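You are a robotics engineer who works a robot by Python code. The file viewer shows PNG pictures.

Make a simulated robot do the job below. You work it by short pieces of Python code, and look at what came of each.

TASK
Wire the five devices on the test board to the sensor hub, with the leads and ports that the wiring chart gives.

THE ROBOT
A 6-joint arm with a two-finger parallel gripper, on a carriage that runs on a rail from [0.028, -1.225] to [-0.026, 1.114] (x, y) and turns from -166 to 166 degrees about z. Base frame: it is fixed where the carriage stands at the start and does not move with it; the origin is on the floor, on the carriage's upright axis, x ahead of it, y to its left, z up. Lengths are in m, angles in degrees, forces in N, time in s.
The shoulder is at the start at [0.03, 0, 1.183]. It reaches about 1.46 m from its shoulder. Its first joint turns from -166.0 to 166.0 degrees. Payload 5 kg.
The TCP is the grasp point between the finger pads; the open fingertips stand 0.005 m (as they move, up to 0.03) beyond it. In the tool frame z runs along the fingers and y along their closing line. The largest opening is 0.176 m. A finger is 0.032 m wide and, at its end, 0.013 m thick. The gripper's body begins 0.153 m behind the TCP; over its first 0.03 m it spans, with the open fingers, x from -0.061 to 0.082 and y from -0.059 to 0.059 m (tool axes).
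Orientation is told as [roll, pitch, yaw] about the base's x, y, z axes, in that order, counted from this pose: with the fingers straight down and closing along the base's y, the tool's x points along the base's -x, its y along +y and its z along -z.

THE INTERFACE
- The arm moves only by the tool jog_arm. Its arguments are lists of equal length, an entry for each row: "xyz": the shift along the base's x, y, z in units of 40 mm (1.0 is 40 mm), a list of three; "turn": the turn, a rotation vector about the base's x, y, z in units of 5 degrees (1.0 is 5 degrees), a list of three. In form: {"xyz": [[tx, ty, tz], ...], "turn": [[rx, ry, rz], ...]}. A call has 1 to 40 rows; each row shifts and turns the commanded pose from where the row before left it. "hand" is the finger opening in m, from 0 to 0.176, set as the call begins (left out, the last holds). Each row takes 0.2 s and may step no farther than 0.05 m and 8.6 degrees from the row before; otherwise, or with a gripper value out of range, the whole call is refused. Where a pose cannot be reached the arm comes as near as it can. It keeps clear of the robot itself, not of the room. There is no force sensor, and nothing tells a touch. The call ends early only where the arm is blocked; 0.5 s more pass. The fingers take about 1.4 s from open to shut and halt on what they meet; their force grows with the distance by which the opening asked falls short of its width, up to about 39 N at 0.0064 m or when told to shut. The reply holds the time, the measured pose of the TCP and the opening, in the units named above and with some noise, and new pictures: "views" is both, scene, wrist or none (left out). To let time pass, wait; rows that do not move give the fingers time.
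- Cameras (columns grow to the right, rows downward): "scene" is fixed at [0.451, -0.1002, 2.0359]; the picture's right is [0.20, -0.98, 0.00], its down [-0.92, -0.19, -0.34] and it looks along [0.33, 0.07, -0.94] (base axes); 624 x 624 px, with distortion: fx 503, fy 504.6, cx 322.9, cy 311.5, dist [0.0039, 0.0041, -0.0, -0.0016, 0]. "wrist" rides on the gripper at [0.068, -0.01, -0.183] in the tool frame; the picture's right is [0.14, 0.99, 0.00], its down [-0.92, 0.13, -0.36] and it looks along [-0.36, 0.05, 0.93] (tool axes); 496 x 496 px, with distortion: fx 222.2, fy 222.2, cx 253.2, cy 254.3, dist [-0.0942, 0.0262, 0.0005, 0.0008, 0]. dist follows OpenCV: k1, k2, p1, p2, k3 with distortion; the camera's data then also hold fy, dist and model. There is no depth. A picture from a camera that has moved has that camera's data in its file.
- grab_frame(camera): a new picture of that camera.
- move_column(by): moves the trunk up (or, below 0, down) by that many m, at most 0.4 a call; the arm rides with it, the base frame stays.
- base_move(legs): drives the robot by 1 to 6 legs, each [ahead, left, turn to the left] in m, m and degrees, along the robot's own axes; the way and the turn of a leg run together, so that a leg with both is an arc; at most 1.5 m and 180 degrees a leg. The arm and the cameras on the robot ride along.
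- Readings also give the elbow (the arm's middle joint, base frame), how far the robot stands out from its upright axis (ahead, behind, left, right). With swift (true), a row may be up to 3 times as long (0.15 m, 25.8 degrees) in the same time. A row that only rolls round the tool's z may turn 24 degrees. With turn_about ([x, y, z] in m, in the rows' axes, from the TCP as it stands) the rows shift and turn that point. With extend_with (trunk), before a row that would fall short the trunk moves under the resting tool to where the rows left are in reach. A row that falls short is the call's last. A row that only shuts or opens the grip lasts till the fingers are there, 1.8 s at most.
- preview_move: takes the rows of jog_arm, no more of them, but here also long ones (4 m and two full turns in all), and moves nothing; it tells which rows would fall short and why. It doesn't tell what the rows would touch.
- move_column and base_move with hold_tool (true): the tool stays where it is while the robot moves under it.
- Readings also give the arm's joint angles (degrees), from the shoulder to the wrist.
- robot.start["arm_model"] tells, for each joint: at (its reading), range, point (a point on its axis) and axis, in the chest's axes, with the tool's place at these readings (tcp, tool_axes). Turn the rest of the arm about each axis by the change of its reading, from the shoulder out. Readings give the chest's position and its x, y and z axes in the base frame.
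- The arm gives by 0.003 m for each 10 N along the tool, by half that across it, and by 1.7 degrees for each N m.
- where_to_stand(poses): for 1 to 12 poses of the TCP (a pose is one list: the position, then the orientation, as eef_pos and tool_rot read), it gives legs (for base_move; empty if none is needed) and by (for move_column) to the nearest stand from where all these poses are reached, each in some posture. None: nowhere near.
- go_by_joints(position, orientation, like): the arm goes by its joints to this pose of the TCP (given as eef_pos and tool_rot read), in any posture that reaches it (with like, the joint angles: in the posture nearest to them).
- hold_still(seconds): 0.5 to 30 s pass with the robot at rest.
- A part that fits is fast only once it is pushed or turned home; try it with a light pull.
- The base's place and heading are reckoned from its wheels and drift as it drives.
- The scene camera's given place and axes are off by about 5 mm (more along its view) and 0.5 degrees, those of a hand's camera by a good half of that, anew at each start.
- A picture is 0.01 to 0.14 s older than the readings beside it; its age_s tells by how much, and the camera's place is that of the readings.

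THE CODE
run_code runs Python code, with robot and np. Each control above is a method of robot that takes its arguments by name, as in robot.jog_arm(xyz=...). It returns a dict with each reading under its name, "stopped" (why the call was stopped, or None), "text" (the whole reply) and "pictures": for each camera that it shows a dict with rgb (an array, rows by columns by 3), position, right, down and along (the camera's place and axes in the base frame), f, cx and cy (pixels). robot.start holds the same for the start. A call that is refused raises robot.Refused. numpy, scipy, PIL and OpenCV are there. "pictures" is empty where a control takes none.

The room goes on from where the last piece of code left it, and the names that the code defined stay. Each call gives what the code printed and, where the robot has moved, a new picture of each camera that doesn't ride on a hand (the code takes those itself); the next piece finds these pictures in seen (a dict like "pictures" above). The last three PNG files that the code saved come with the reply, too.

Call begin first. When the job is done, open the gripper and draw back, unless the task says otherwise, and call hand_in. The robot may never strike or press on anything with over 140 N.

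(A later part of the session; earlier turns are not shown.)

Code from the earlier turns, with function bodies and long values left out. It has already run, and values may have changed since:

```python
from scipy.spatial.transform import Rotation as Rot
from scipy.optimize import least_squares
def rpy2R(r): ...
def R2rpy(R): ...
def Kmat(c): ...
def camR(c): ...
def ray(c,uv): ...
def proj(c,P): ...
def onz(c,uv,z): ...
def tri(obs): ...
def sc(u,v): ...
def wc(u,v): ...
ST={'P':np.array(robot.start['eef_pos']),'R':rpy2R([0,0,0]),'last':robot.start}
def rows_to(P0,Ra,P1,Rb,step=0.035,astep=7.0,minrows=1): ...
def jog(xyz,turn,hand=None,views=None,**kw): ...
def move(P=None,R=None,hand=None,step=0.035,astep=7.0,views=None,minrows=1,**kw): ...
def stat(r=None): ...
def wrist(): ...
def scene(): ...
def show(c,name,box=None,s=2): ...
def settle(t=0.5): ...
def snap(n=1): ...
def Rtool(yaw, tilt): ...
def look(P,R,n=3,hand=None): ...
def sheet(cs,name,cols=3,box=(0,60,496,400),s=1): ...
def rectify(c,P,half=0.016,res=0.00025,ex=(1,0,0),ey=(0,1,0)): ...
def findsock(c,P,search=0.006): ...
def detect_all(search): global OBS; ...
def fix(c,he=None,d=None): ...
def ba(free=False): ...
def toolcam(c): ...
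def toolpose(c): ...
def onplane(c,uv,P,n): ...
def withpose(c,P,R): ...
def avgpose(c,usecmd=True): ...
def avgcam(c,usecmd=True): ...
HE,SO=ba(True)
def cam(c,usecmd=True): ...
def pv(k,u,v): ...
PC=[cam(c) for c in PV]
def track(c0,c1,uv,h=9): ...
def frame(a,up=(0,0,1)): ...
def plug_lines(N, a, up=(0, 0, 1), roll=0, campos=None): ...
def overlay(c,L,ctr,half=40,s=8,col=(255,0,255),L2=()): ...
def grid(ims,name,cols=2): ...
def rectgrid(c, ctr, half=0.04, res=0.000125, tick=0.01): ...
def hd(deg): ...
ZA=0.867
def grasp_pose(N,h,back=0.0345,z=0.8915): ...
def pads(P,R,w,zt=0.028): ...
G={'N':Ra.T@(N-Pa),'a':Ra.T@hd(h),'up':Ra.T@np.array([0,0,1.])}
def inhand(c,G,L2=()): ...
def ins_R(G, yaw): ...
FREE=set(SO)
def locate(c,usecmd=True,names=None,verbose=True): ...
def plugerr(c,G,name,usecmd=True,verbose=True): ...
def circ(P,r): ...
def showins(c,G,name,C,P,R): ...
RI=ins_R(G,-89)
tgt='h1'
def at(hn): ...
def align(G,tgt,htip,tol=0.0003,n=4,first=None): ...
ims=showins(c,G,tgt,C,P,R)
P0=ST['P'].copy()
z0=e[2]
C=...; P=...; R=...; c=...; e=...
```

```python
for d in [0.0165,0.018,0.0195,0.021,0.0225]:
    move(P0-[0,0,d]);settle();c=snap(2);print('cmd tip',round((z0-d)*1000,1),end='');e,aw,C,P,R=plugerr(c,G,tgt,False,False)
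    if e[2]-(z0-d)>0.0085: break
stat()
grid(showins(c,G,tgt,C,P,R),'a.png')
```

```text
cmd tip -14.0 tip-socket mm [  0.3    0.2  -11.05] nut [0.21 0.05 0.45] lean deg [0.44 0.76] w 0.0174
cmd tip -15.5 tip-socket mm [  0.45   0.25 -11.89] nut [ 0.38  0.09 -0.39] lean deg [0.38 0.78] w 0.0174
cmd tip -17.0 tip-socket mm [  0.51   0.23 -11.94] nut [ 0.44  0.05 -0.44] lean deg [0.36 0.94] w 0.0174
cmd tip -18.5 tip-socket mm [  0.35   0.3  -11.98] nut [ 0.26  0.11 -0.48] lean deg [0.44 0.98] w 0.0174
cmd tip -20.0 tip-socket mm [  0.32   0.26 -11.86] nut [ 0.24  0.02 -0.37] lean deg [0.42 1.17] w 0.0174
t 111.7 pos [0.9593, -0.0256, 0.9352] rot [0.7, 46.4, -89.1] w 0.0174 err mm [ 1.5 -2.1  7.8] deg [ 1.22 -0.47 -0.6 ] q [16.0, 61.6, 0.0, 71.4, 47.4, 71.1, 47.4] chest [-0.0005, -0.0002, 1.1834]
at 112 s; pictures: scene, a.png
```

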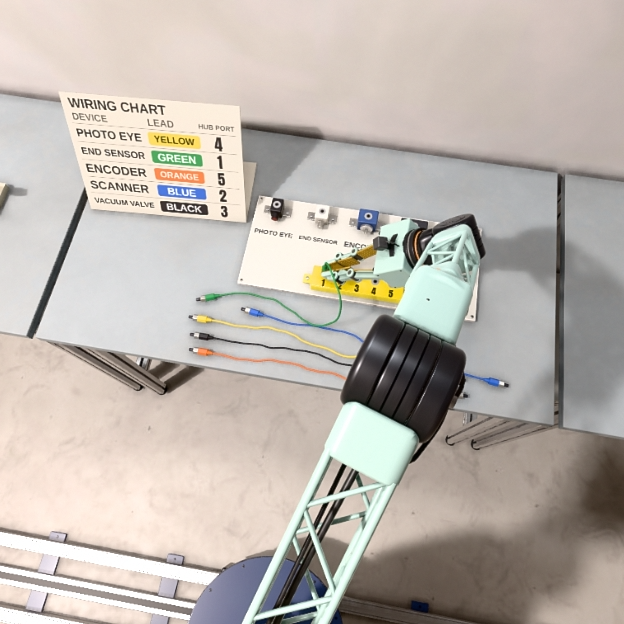

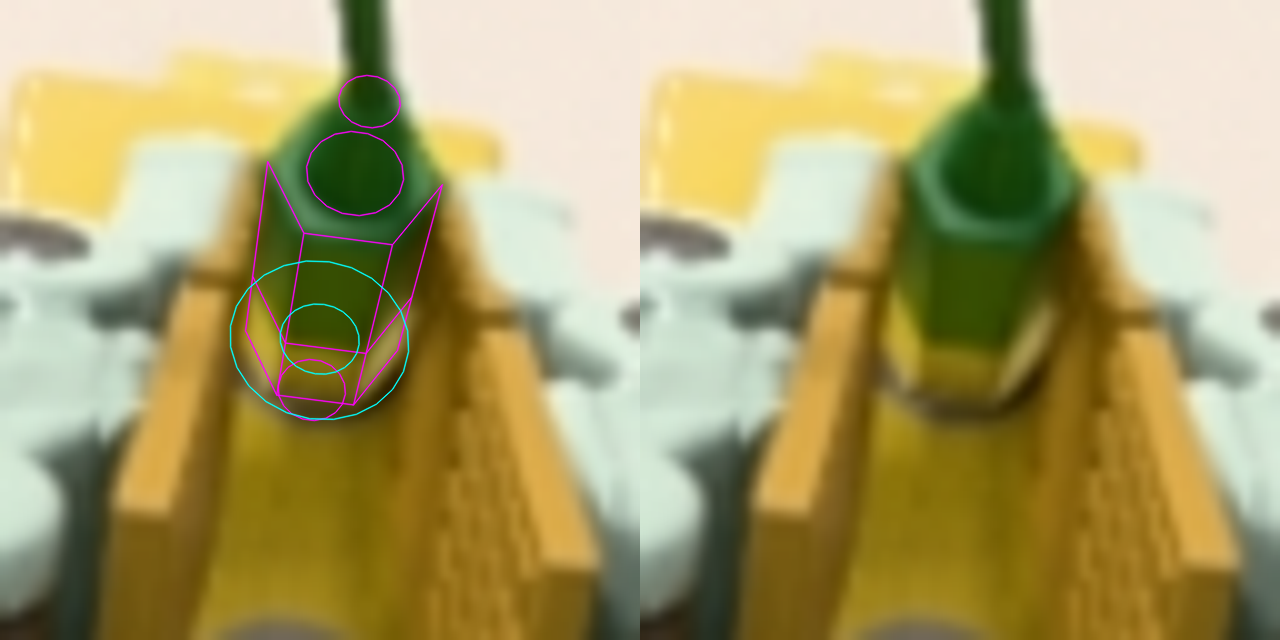

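```python
zs=e[2]
for zc in [zs,zs+0.002]:
    move(P0+[0,0,zc-z0],step=0.004);settle();c=snap(2);print('cmd tip',round(zc*1000,1),end='');e,aw,C,P,R=plugerr(c,G,tgt,False,False)
move(P0+[0,0,zs-0.001-z0],step=0.004)
move(hand=0.030,minrows=5);settle()
move(ST['P']-0.05*ST['R'][:,2]+[0,0,0.01],step=0.01);settle();stat();c=snap(2)
P,R,C=locate(c)
show(c,'a.png',(0,0,496,400),2.5)
grid([overlay(C,plug_lines(SO[tgt],[0,0,-1],RI@G['up'],campos=C['position']),SO[tgt]+[0,0,0.015],half=32,s=10),overlay(C,[],SO[tgt]+[0,0,0.015],half=32,s=10)],'b.png')
```

```text
cmd tip -11.9 tip-socket mm [  0.46   0.27 -12.05] nut [ 0.38  0.18 -0.55] lean deg [0.36 0.44] w 0.0174
cmd tip -9.9 tip-socket mm [  0.34   0.23 -11.92] nut [ 0.28  0.22 -0.42] lean deg [0.29 0.06] w 0.0174
t 118.8 pos [0.9597, -0.0608, 0.9797] rot [0.6, 45.7, -89.1] w 0.0297 err mm [ 1.3 -1.8 -0.1] deg [ 0.52 -0.41 -0.53] q [17.8, 59.6, 0.0, 69.3, 44.8, 74.5, 49.7] chest [0.0004, -0.0002, 1.1836]
 loc [('h2', 0.98, [0.02, -0.04]), ('h3', 0.91, [-0.04, 0.13]), ('eye', 0.96, [0.08, 0.02]), ('enc', 0.99, [-0.05, -0.09]), ('end', 0.97, [0.02, 0.02])] d [ 0.06 -0.2  -0.27] [ 0.03  0.   -0.12]
at 119 s; pictures: scene, a.png, b.png
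```

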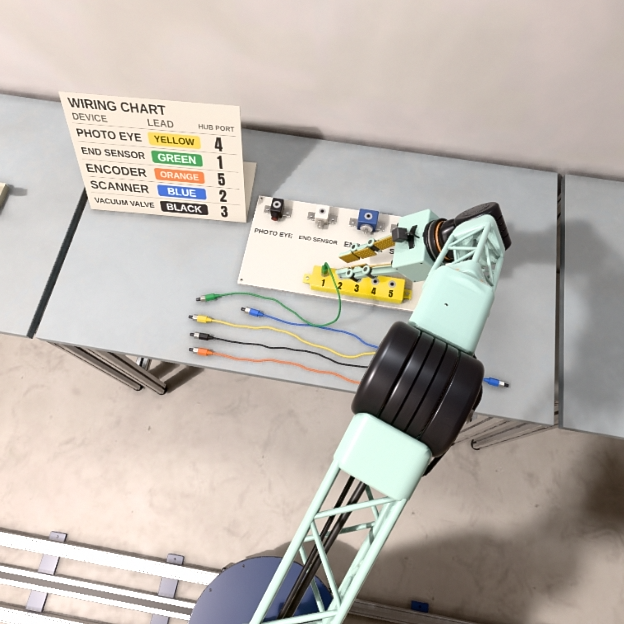

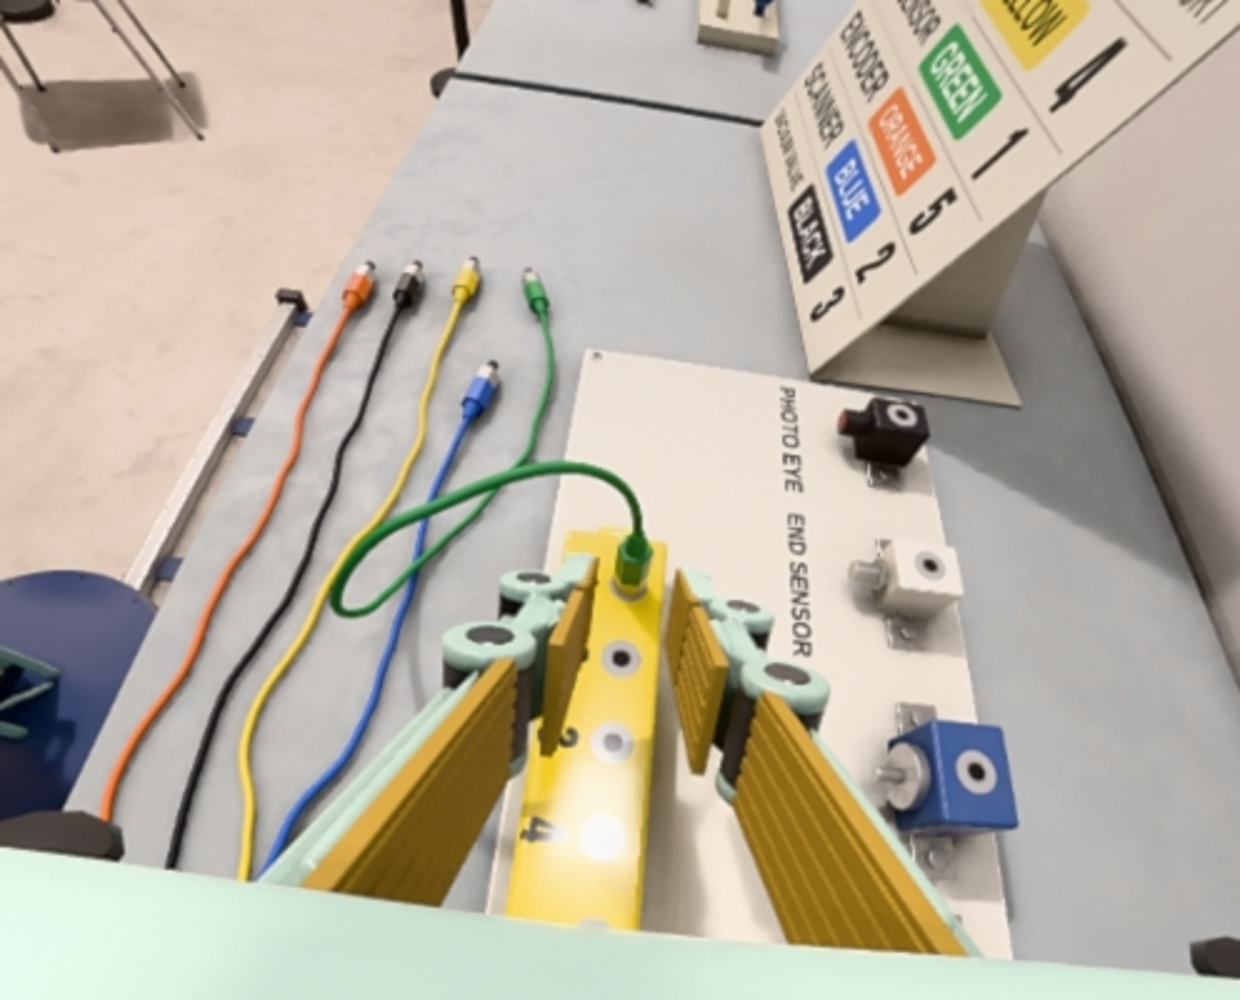

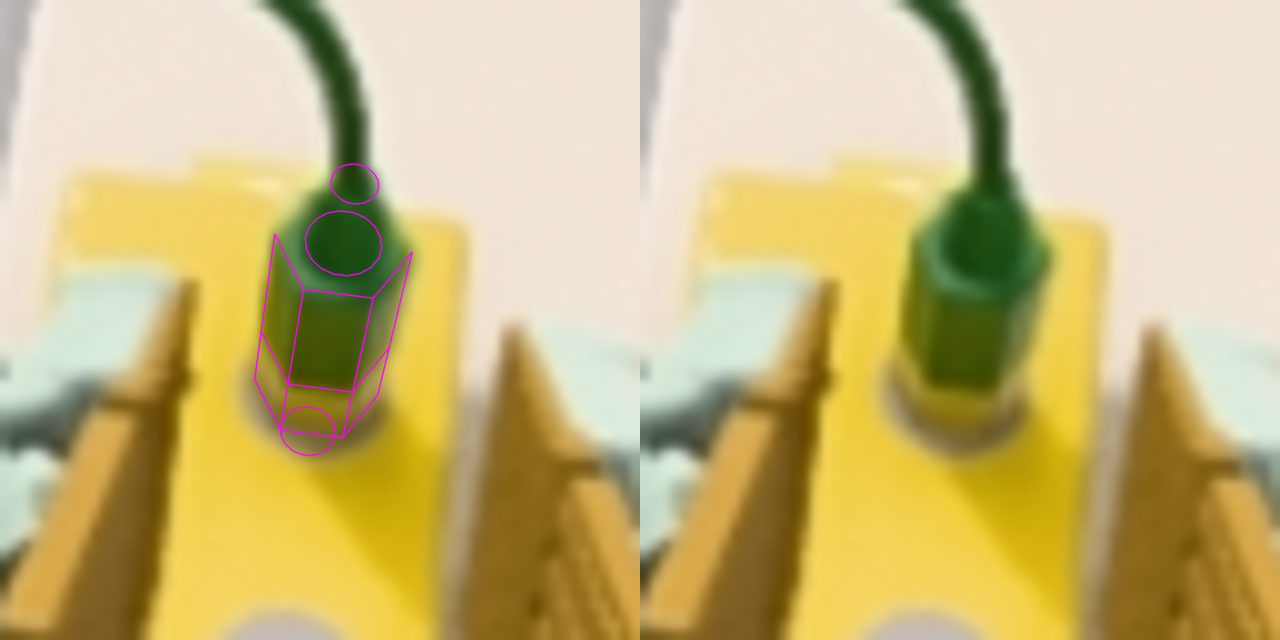

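```python
move([0.90,-0.22,1.04],Rtool(-90,-30))
c=look([0.80,-0.42,0.945],Rtool(-90,-20),hand=0.06);Cb=cam(c)
grid([rectgrid(k,[0.785,-0.44,0.874]) for k in [Cb,PC[3]]],'a.png')
show(c,'b.png',(0,0,496,400),2)
```

```text
t 122.9 pos [0.8017, -0.4204, 0.9454] rot [0.6, 20.3, -89.9] w 0.0596 err mm [ 1.7 -0.4  0.4] deg [ 0.3  -0.56 -0.11] q [34.9, 53.8, 0.0, 76.8, 19.3, 62.2, 44.1] chest [0.0004, -0.0002, 1.1836]
at 123 s; pictures: scene, a.png, b.png
```

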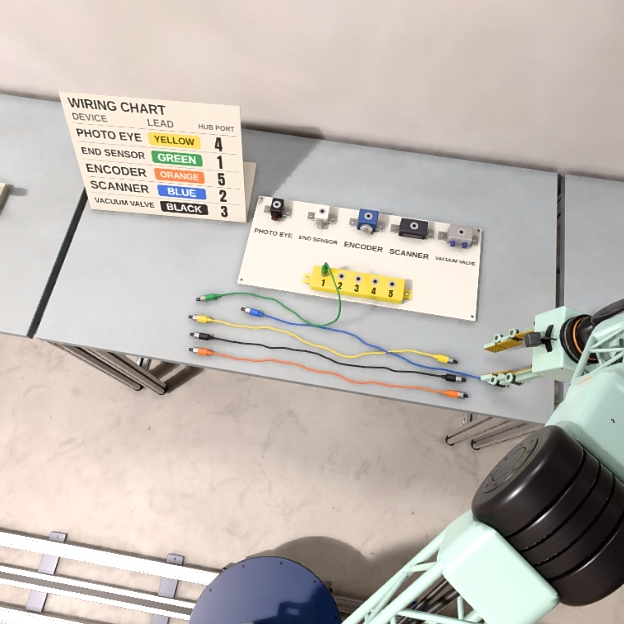

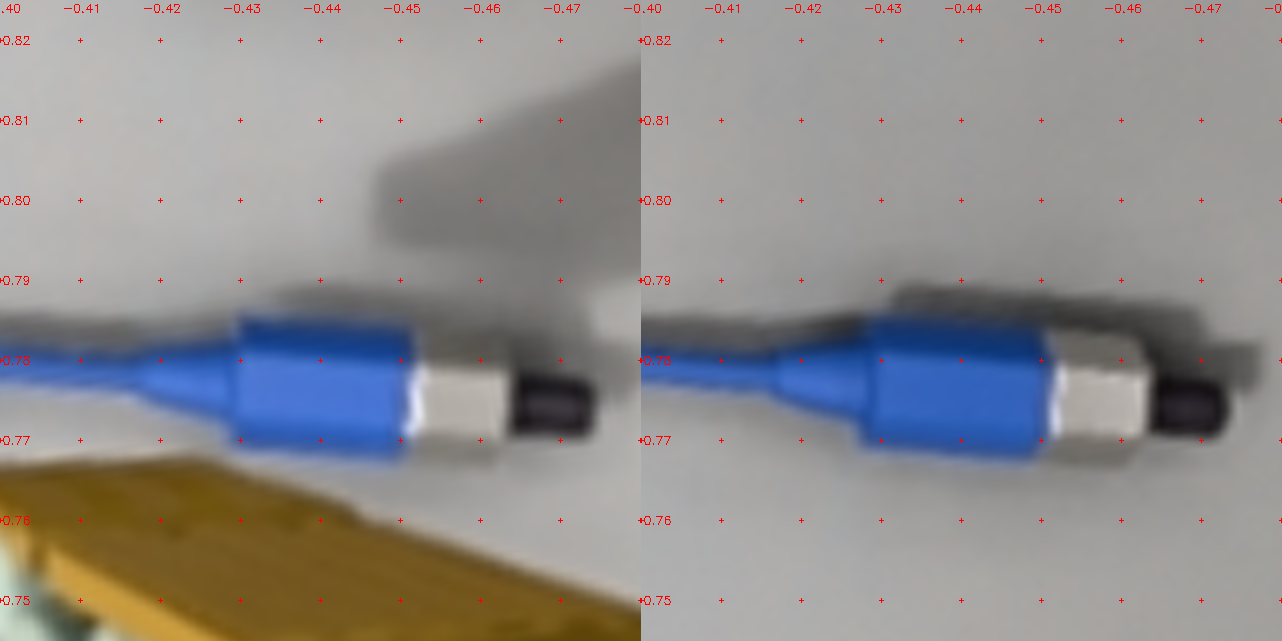

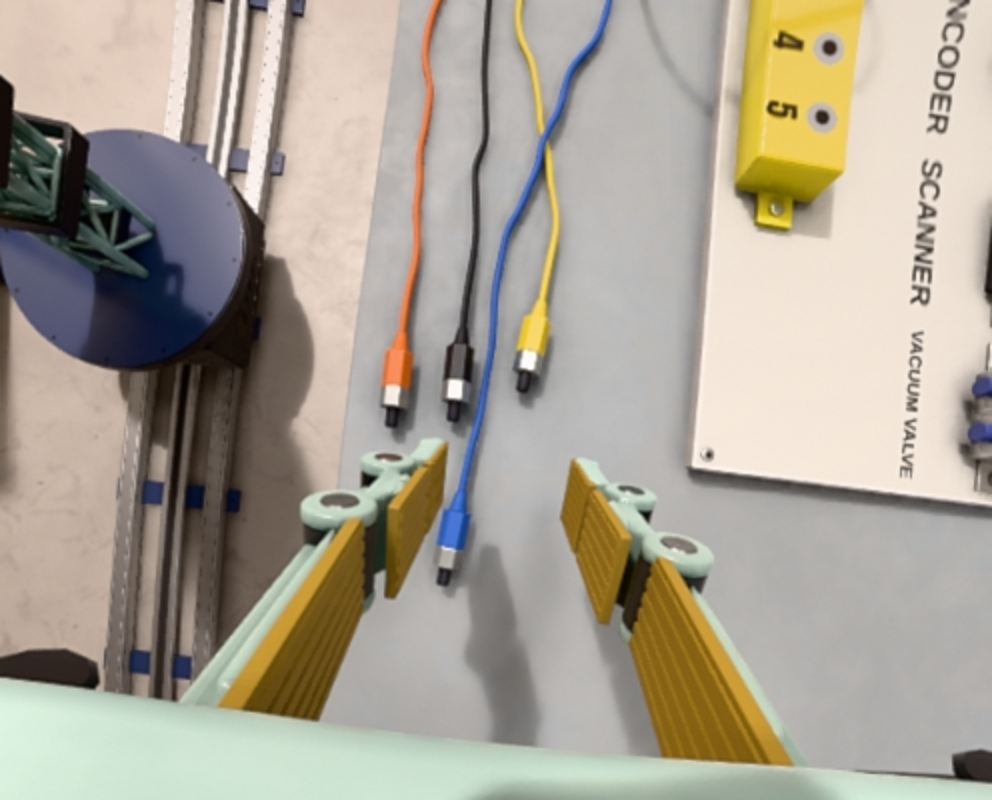

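```python
def pick(N,h,w=0.027,side=0.0,lift=0.035,z=0.8915):
    global G,cpre,cgr
    N=np.array([N[0],N[1],ZA]);P,R=grasp_pose(N,h,z=z);P=P+side*hd(h+90)
    move(P+[0,0,0.045],R,hand=w,step=0.02);settle()
    move(P+[0,0,0.015],step=0.01);settle()
    # take out the steady position error, sideways only
    c=snap(1);e=avgpose(c,False)[0]-(P+[0,0,0.015]);e[2]=0
    move(P-0.5*e,step=0.006);settle();stat();cpre=snap(3)
    move(hand=0.0,minrows=6);settle();stat();cgr=snap(3)
    Pa,Ra=avgpose(cgr)
    G={'N':Ra.T@(N-Pa),'a':Ra.T@hd(h),'up':Ra.T@np.array([0,0,1.])};print(G)
    Cp=cam(cpre);ims=[overlay(Cp,plug_lines(N,hd(h),campos=Cp['position']),Pa+Ra@[0,0,0.028],half=32,s=10),overlay(Cp,[],Pa+Ra@[0,0,0.028],half=32,s=10)]
    G['N'][1]=0.0007;G['a'][1]=0;G['a']/=np.linalg.norm(G['a'])
    move(ST['P']+[0,0,lift]-0.005*hd(h),step=0.012);settle();c=snap(3);print('w',c['read']['width'])
    grid(ims+inhand(c,G),'a.png');return c
c=pick([0.7748,-0.4634],-93.2)
```

```text
t 128.9 pos [0.7773, -0.4305, 0.8914] rot [0.5, -44.5, -92.9] w 0.0267 err mm [ 1.2 -1.2 -0.1] deg [ 0.48 -0.38  0.65] q [14.6, 52.9, 0.0, 102.4, -76.7, 44.8, 145.1] chest [0.0004, -0.0002, 1.1836]
t 131.1 pos [0.7773, -0.4306, 0.8914] rot [0.5, -44.5, -92.9] w 0.0176 err mm [ 1.2 -1.3 -0.1] deg [ 0.48 -0.38  0.65] q [14.6, 52.9, 0.0, 102.4, -76.7, 44.8, 145.1] chest [0.0004, -0.0002, 1.1836]
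{'N': array([-0.0064, -0.0003,  0.0413]), 'a': array([-0.7112, -0.0073,  0.7029]), 'up': array([-0.703 ,  0.0041, -0.7112])}
w 0.0176
at 133 s; pictures: scene, a.png
```

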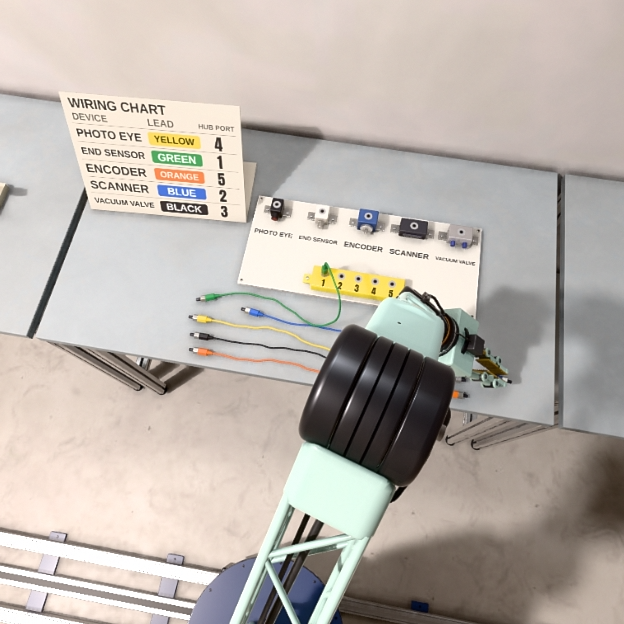

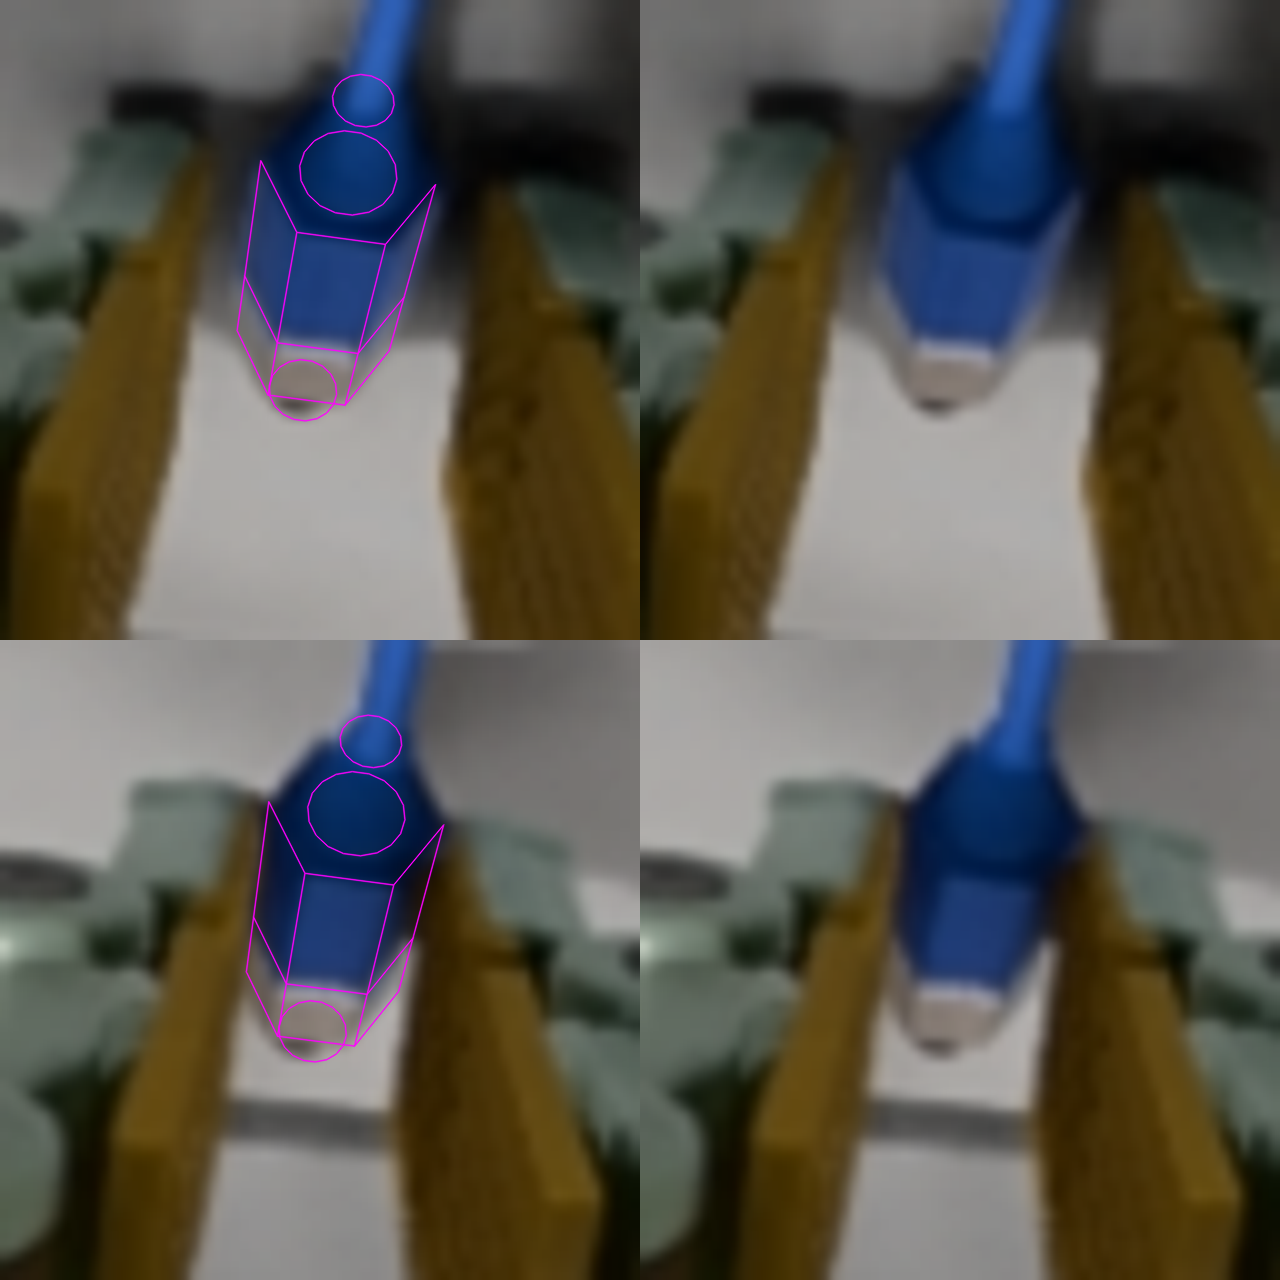

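```python
def setG(dy=0,ay=None,dv=0,da=0,pitch=0):
    # dy: sideways; dv: along 'up'; da: along the axis; pitch: tip toward 'up' in degrees
    G['N']=G['N']+np.array([0,dy,0])+dv*G['up']+da*G['a']
    if ay is not None: G['a'][1]=ay
    G['a']=G['a']+np.radians(pitch)*G['up'];G['a']/=np.linalg.norm(G['a'])
setG(dy=-0.0004,ay=-0.018)
move([0.83,-0.36,0.98],Rtool(-90,20),step=0.015,astep=5)
RI=ins_R(G,-89);tgt='h2'
move([0.92,-0.22,0.99],RI,step=0.015,astep=5);settle();c=snap(1);show(c,'c.png',(0,0,496,400),1.5)
move(at(0.05)+[0,-0.03,0],RI,step=0.015)
move(at(0.035),RI,step=0.01);settle();stat();c=snap(3)
e,aw,C,P,R=plugerr(c,G,tgt)
grid(showins(c,G,tgt,C,P,R),'b.png');show(c,'a.png',(0,0,496,400),2.5)
```

```text
t 143.1 pos [0.9616, -0.0659, 0.9707] rot [2.0, 45.8, -87.8] w 0.0172 err mm [ 2.2 -0.3  0.6] deg [ 0.49 -0.36 -0.22] q [18.1, 60.2, 0.0, 69.3, 45.4, 73.9, 48.0] chest [0.0004, -0.0002, 1.1836]
 loc [('h2', 0.88, [-0.1, -0.03]), ('h3', 0.93, [0.1, 0.11]), ('eye', 0.96, [0.13, 0.02]), ('enc', 0.98, [-0.06, -0.1]), ('end', 0.97, [0.0, 0.01])] d [ 0.45  0.07 -0.35] [ 0.06 -0.01 -0.02]
 tip-socket mm [ 2.26  0.26 23.84] nut [ 2.2   0.19 35.34] lean deg [0.29 0.37] w 0.0172
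at 143 s; pictures: scene, c.png, b.png, a.png
```

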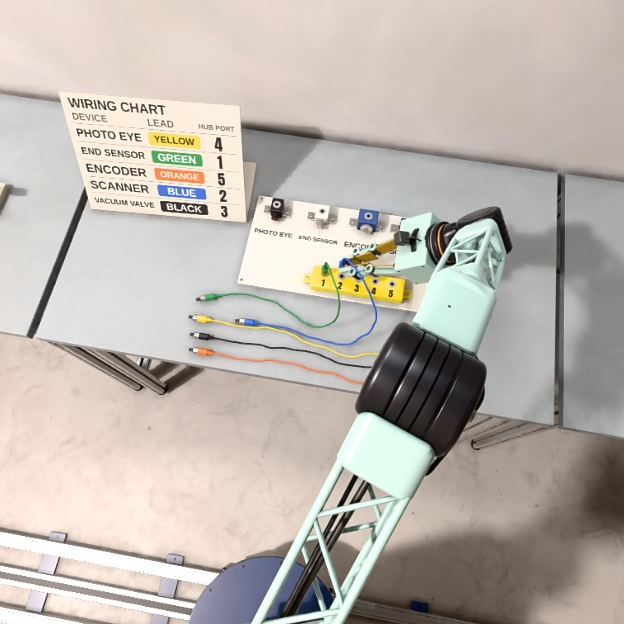

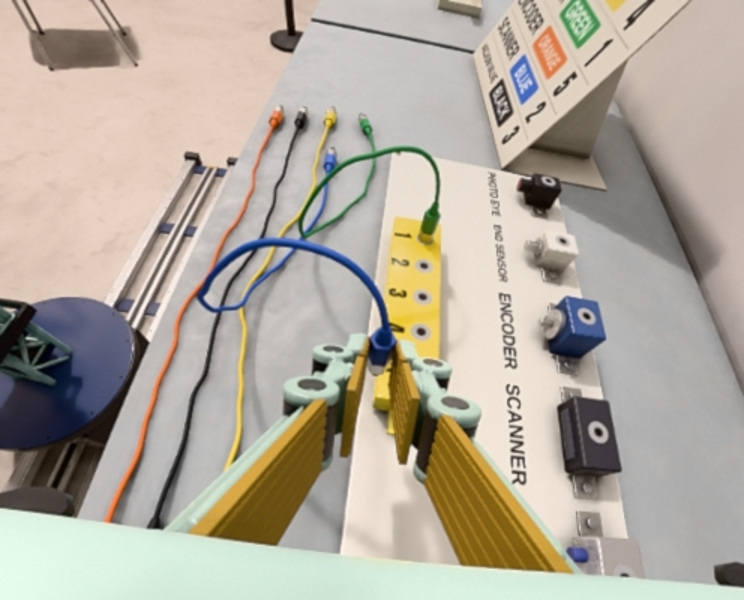

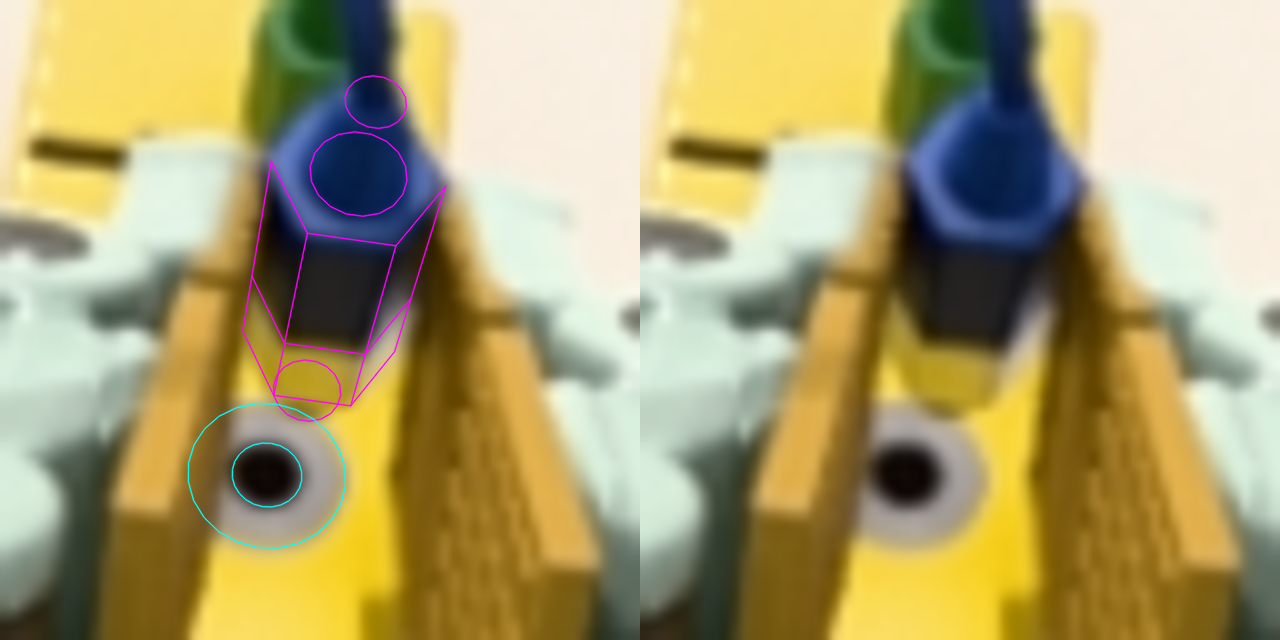

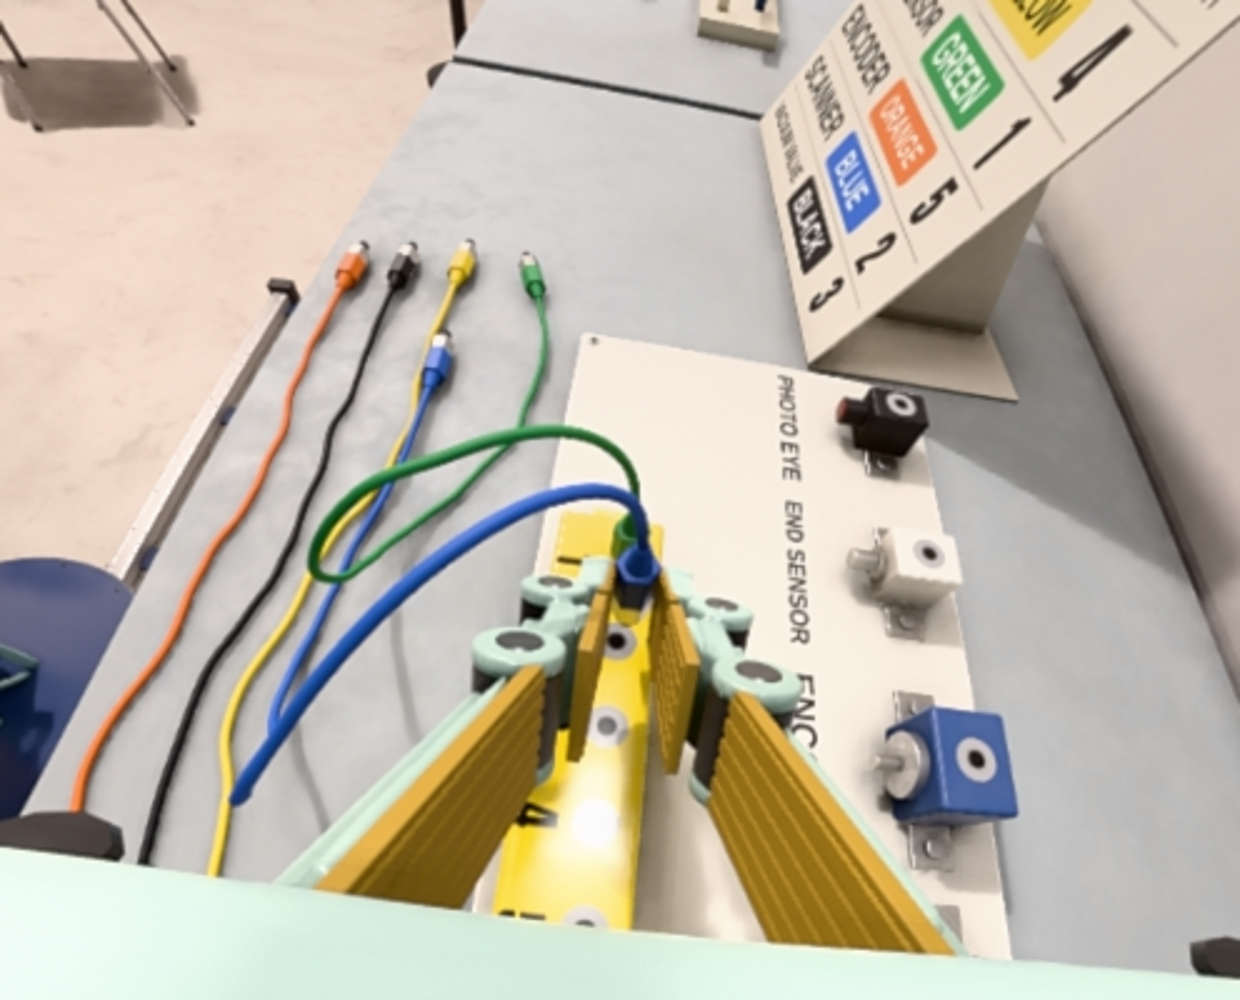

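```python
def insert(G,tgt,e=None):
    global INS
    e,c,C,P,R=align(G,tgt,0.016,first=e)
    FREE.discard(tgt)
    e,c,C,P,R=align(G,tgt,0.003,first=e)
    ims=showins(c,G,tgt,C,P,R)
    P0=ST['P'].copy();z0=e[2];ok=False
    for zc in [-0.001,-0.0035,-0.006,-0.009,-0.012,-0.014,-0.0155,-0.017,-0.0185]:
        move(P0+[0,0,zc-z0]);settle();c=snap(2);print('cmd tip',round(zc*1000,1),end='');e,aw,C,P,R=plugerr(c,G,tgt,False,False)
        lag=e[2]-zc
        if e[2]>-0.003 and lag>0.0028: print('not entering');move(P0);break
        if e[2]<-0.0105 and lag>0.004: ok=True;break
        if lag>0.008: break
    INS=dict(P0=P0,z0=z0,zs=e[2],ok=ok)
    if ok:
        move(P0+[0,0,e[2]+0.002-z0],step=0.004);settle();c=snap(2);print('pull  cmd',round(INS['zs']*1000+2,1),end='');e,aw,C,P,R=plugerr(c,G,tgt,False,False)
        move(P0+[0,0,INS['zs']-0.001-z0],step=0.004)
    grid(ims+showins(c,G,tgt,C,P,R),'a.png');return ok
def release(tgt,back=0.05,w=0.030):
    move(hand=w,minrows=5);settle()
    move(ST['P']-back*ST['R'][:,2]+[0,0,0.01],step=0.01);settle();c=snap(2)
    P,R,C=locate(c,verbose=False)
    show(c,'b.png',(0,0,496,400),2)
    grid([overlay(C,plug_lines(SO[tgt],[0,0,-1],RI@G['up'],campos=C['position']),SO[tgt]+[0,0,0.015],half=25,s=10),overlay(C,[],SO[tgt]+[0,0,0.015],half=25,s=10)],'c.png')
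setG(dy=0.0003,ay=-0.003);RI=ins_R(G,-89);move(at(0.035)-[0.0015,0,0],RI)
print(insert(G,tgt))
```

```text
tip-socket mm [ 0.18 -0.09 23.28] nut [ 0.13 -0.13 34.78] lean deg [0.23 0.2 ] w 0.0172
 tip-socket mm [ 0.15 -0.21 16.19] nut [ 0.1  -0.25 27.69] lean deg [0.26 0.18] w 0.0172
 tip-socket mm [0.1  0.57 3.05] nut [ 0.06  0.53 14.55] lean deg [0.21 0.2 ] w 0.0172
 tip-socket mm [-0.94  0.37  3.13] nut [-0.97  0.34 14.63] lean deg [0.18 0.18] w 0.0172
 tip-socket mm [ 0.45 -0.39  2.85] nut [ 0.41 -0.43 14.35] lean deg [0.19 0.2 ] w 0.0172
 tip-socket mm [ 0.42 -0.34  2.85] nut [ 0.38 -0.38 14.35] lean deg [0.19 0.19] w 0.0172
cmd tip -1.0 tip-socket mm [ 0.2  -0.13 -0.83] nut [ 0.1  -0.2  10.67] lean deg [0.51 0.36] w 0.0172
cmd tip -3.5 tip-socket mm [ 0.84  0.01 -3.17] nut [ 0.76 -0.09  8.33] lean deg [0.36 0.48] w 0.0172
cmd tip -6.0 tip-socket mm [ 0.75 -0.04 -5.03] nut [ 0.69 -0.14  6.47] lean deg [0.29 0.47] w 0.0172
cmd tip -9.0 tip-socket mm [ 0.42 -0.11 -6.04] nut [ 0.36 -0.24  5.46] lean deg [0.32 0.61] w 0.0172
cmd tip -12.0 tip-socket mm [ 0.28 -0.1  -7.06] nut [ 0.22 -0.23  4.44] lean deg [0.31 0.67] w 0.0172
cmd tip -14.0 tip-socket mm [  0.46   0.02 -11.06] nut [ 0.4  -0.13  0.44] lean deg [0.31 0.71] w 0.0172
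cmd tip -15.5 tip-socket mm [  0.45   0.01 -11.38] nut [ 0.39 -0.16  0.12] lean deg [0.28 0.81] w 0.0172
pull  cmd -9.4 tip-socket mm [  0.43  -0.01 -11.59] nut [ 0.37 -0.01 -0.09] lean deg [ 0.33 -0.01] w 0.0172
True
at 159 s; pictures: scene, a.png
```

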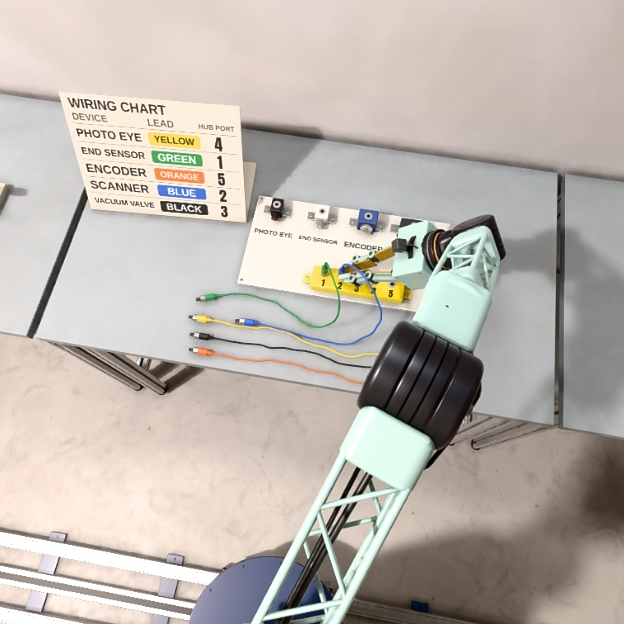

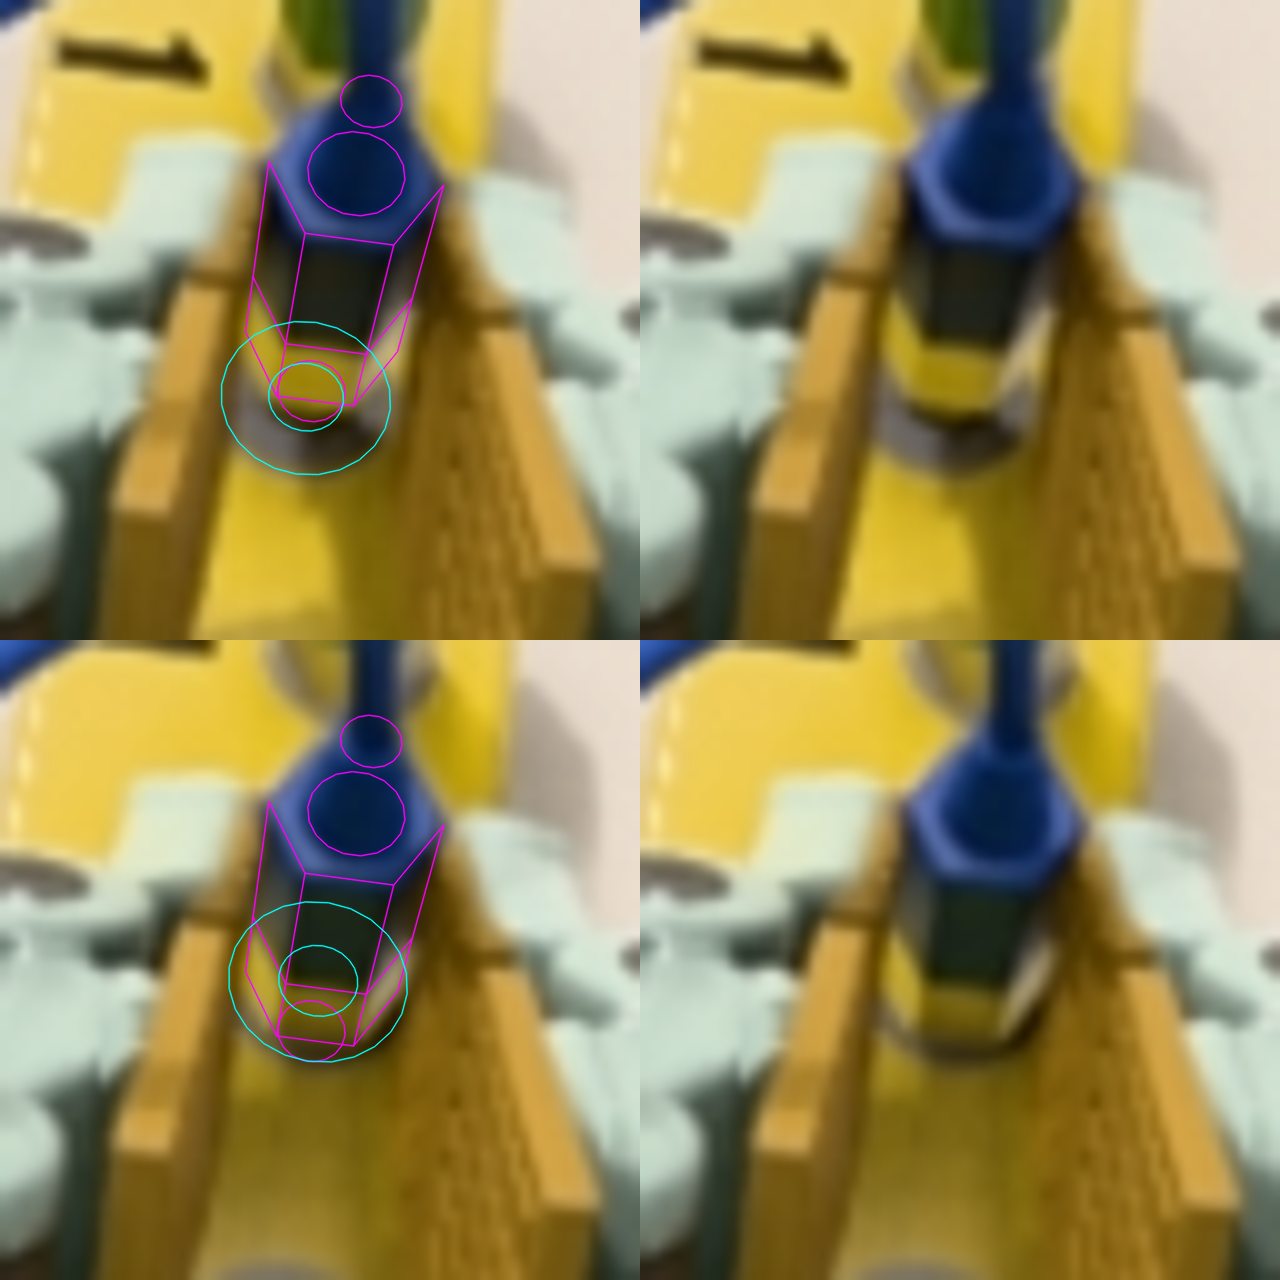

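```python
release(tgt)
move(ST['P']+[0.02,-0.12,0.06],step=0.02)
c=look([0.80,-0.36,0.96],Rtool(-90,-25),hand=0.07);Cb=cam(c)
grid([rectgrid(Cb,[0.75,-0.345,0.874]),rectgrid(Cb,[0.80,-0.33,0.874])],'a.png')
```

```text
t 167.8 pos [0.8032, -0.3608, 0.9603] rot [0.5, 25.2, -89.8] w 0.0696 err mm [ 3.2 -0.8  0.3] deg [ 0.2  -0.45 -0.01] q [33.1, 52.3, 0.0, 80.1, 23.7, 63.7, 43.2] chest [0.0004, -0.0002, 1.1836]
at 168 s; pictures: scene, b.png, c.png, a.png
```

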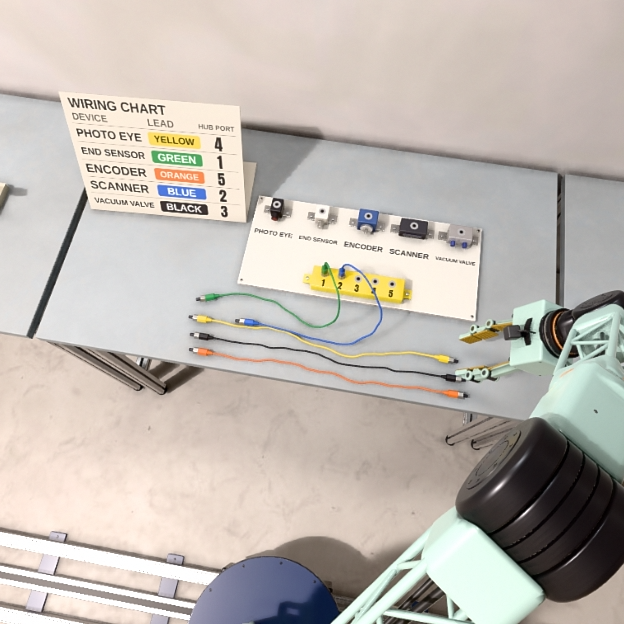

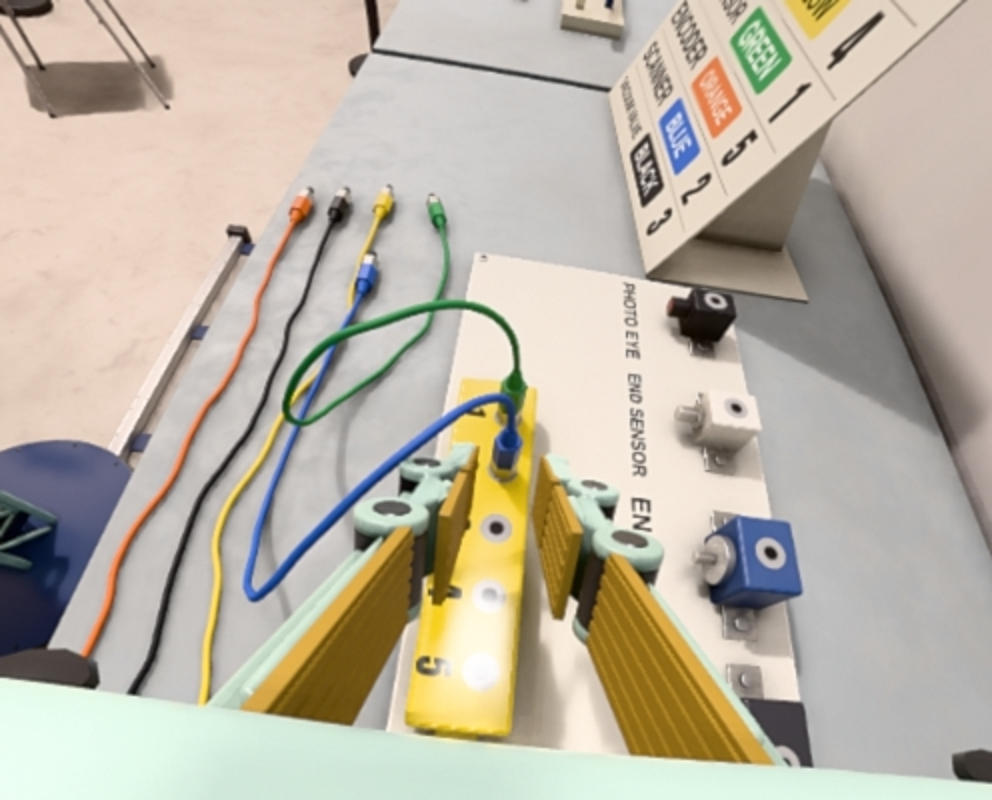

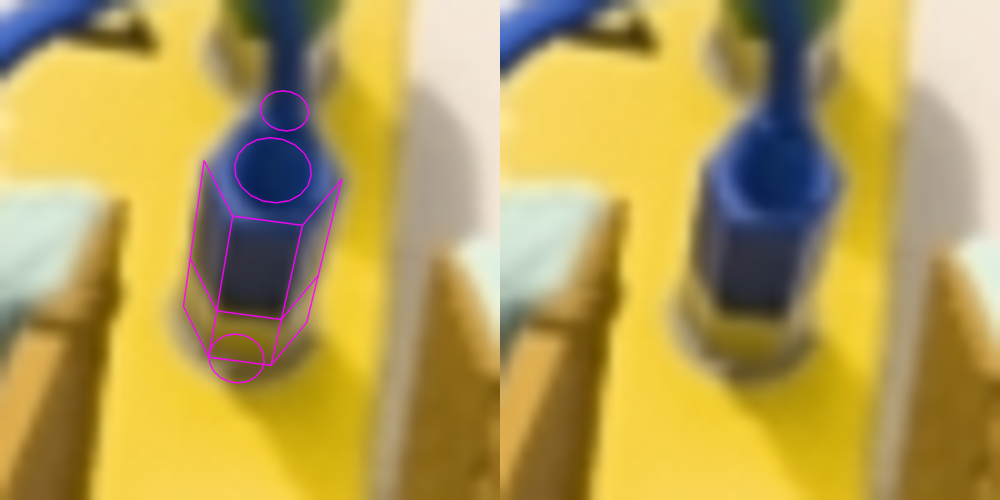

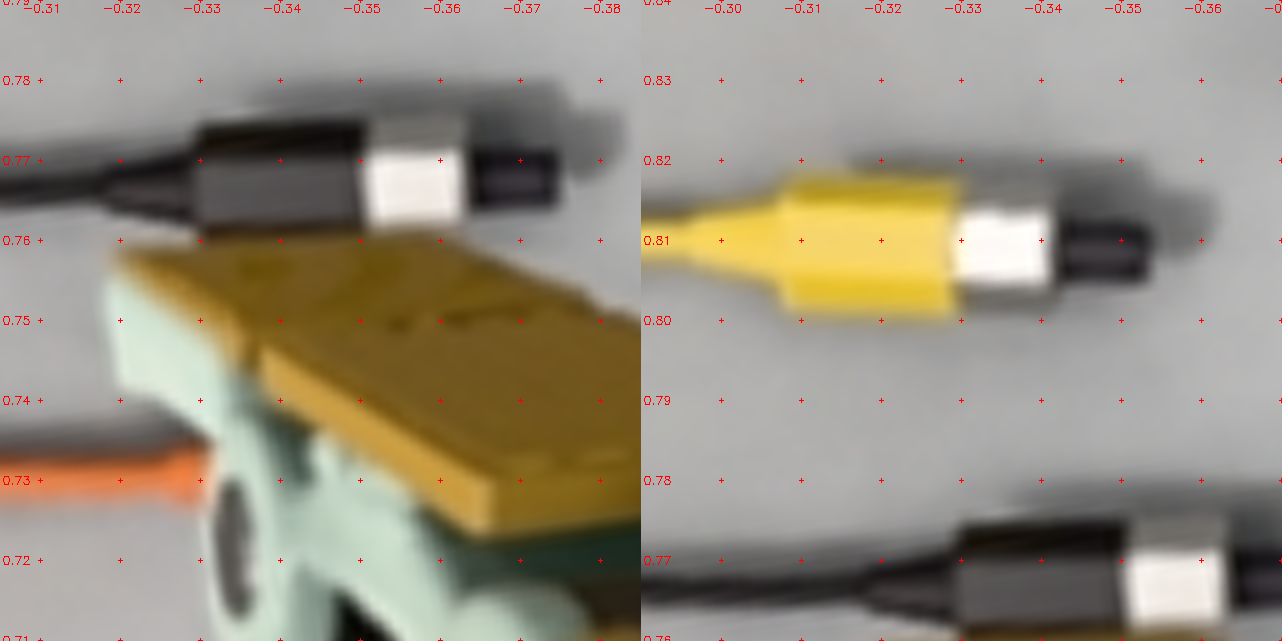

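```python
c=pick([0.7666,-0.3628],-88.7,w=0.0245,side=0.001)
```

```text
t 174.3 pos [0.7686, -0.3286, 0.8932] rot [0.2, -44.6, -88.7] w 0.0239 err mm [2.7 0.2 1.7] deg [ 0.4  -0.13  0.14] q [7.5, 51.1, 0.0, 108.7, -78.5, 45.0, 151.5] chest [0.0004, -0.0002, 1.1836]
t 176.3 pos [0.7685, -0.3287, 0.8932] rot [0.2, -44.6, -88.7] w 0.0172 err mm [2.6 0.1 1.7] deg [ 0.4  -0.13  0.14] q [7.5, 51.1, 0.0, 108.7, -78.5, 45.0, 151.5] chest [0.0004, -0.0002, 1.1836]
{'N': array([-0.0065, -0.0015,  0.0417]), 'a': array([-0.7107, -0.0016,  0.7035]), 'up': array([-0.7035,  0.0017, -0.7107])}
w 0.0172
at 178 s; pictures: scene, a.png
```

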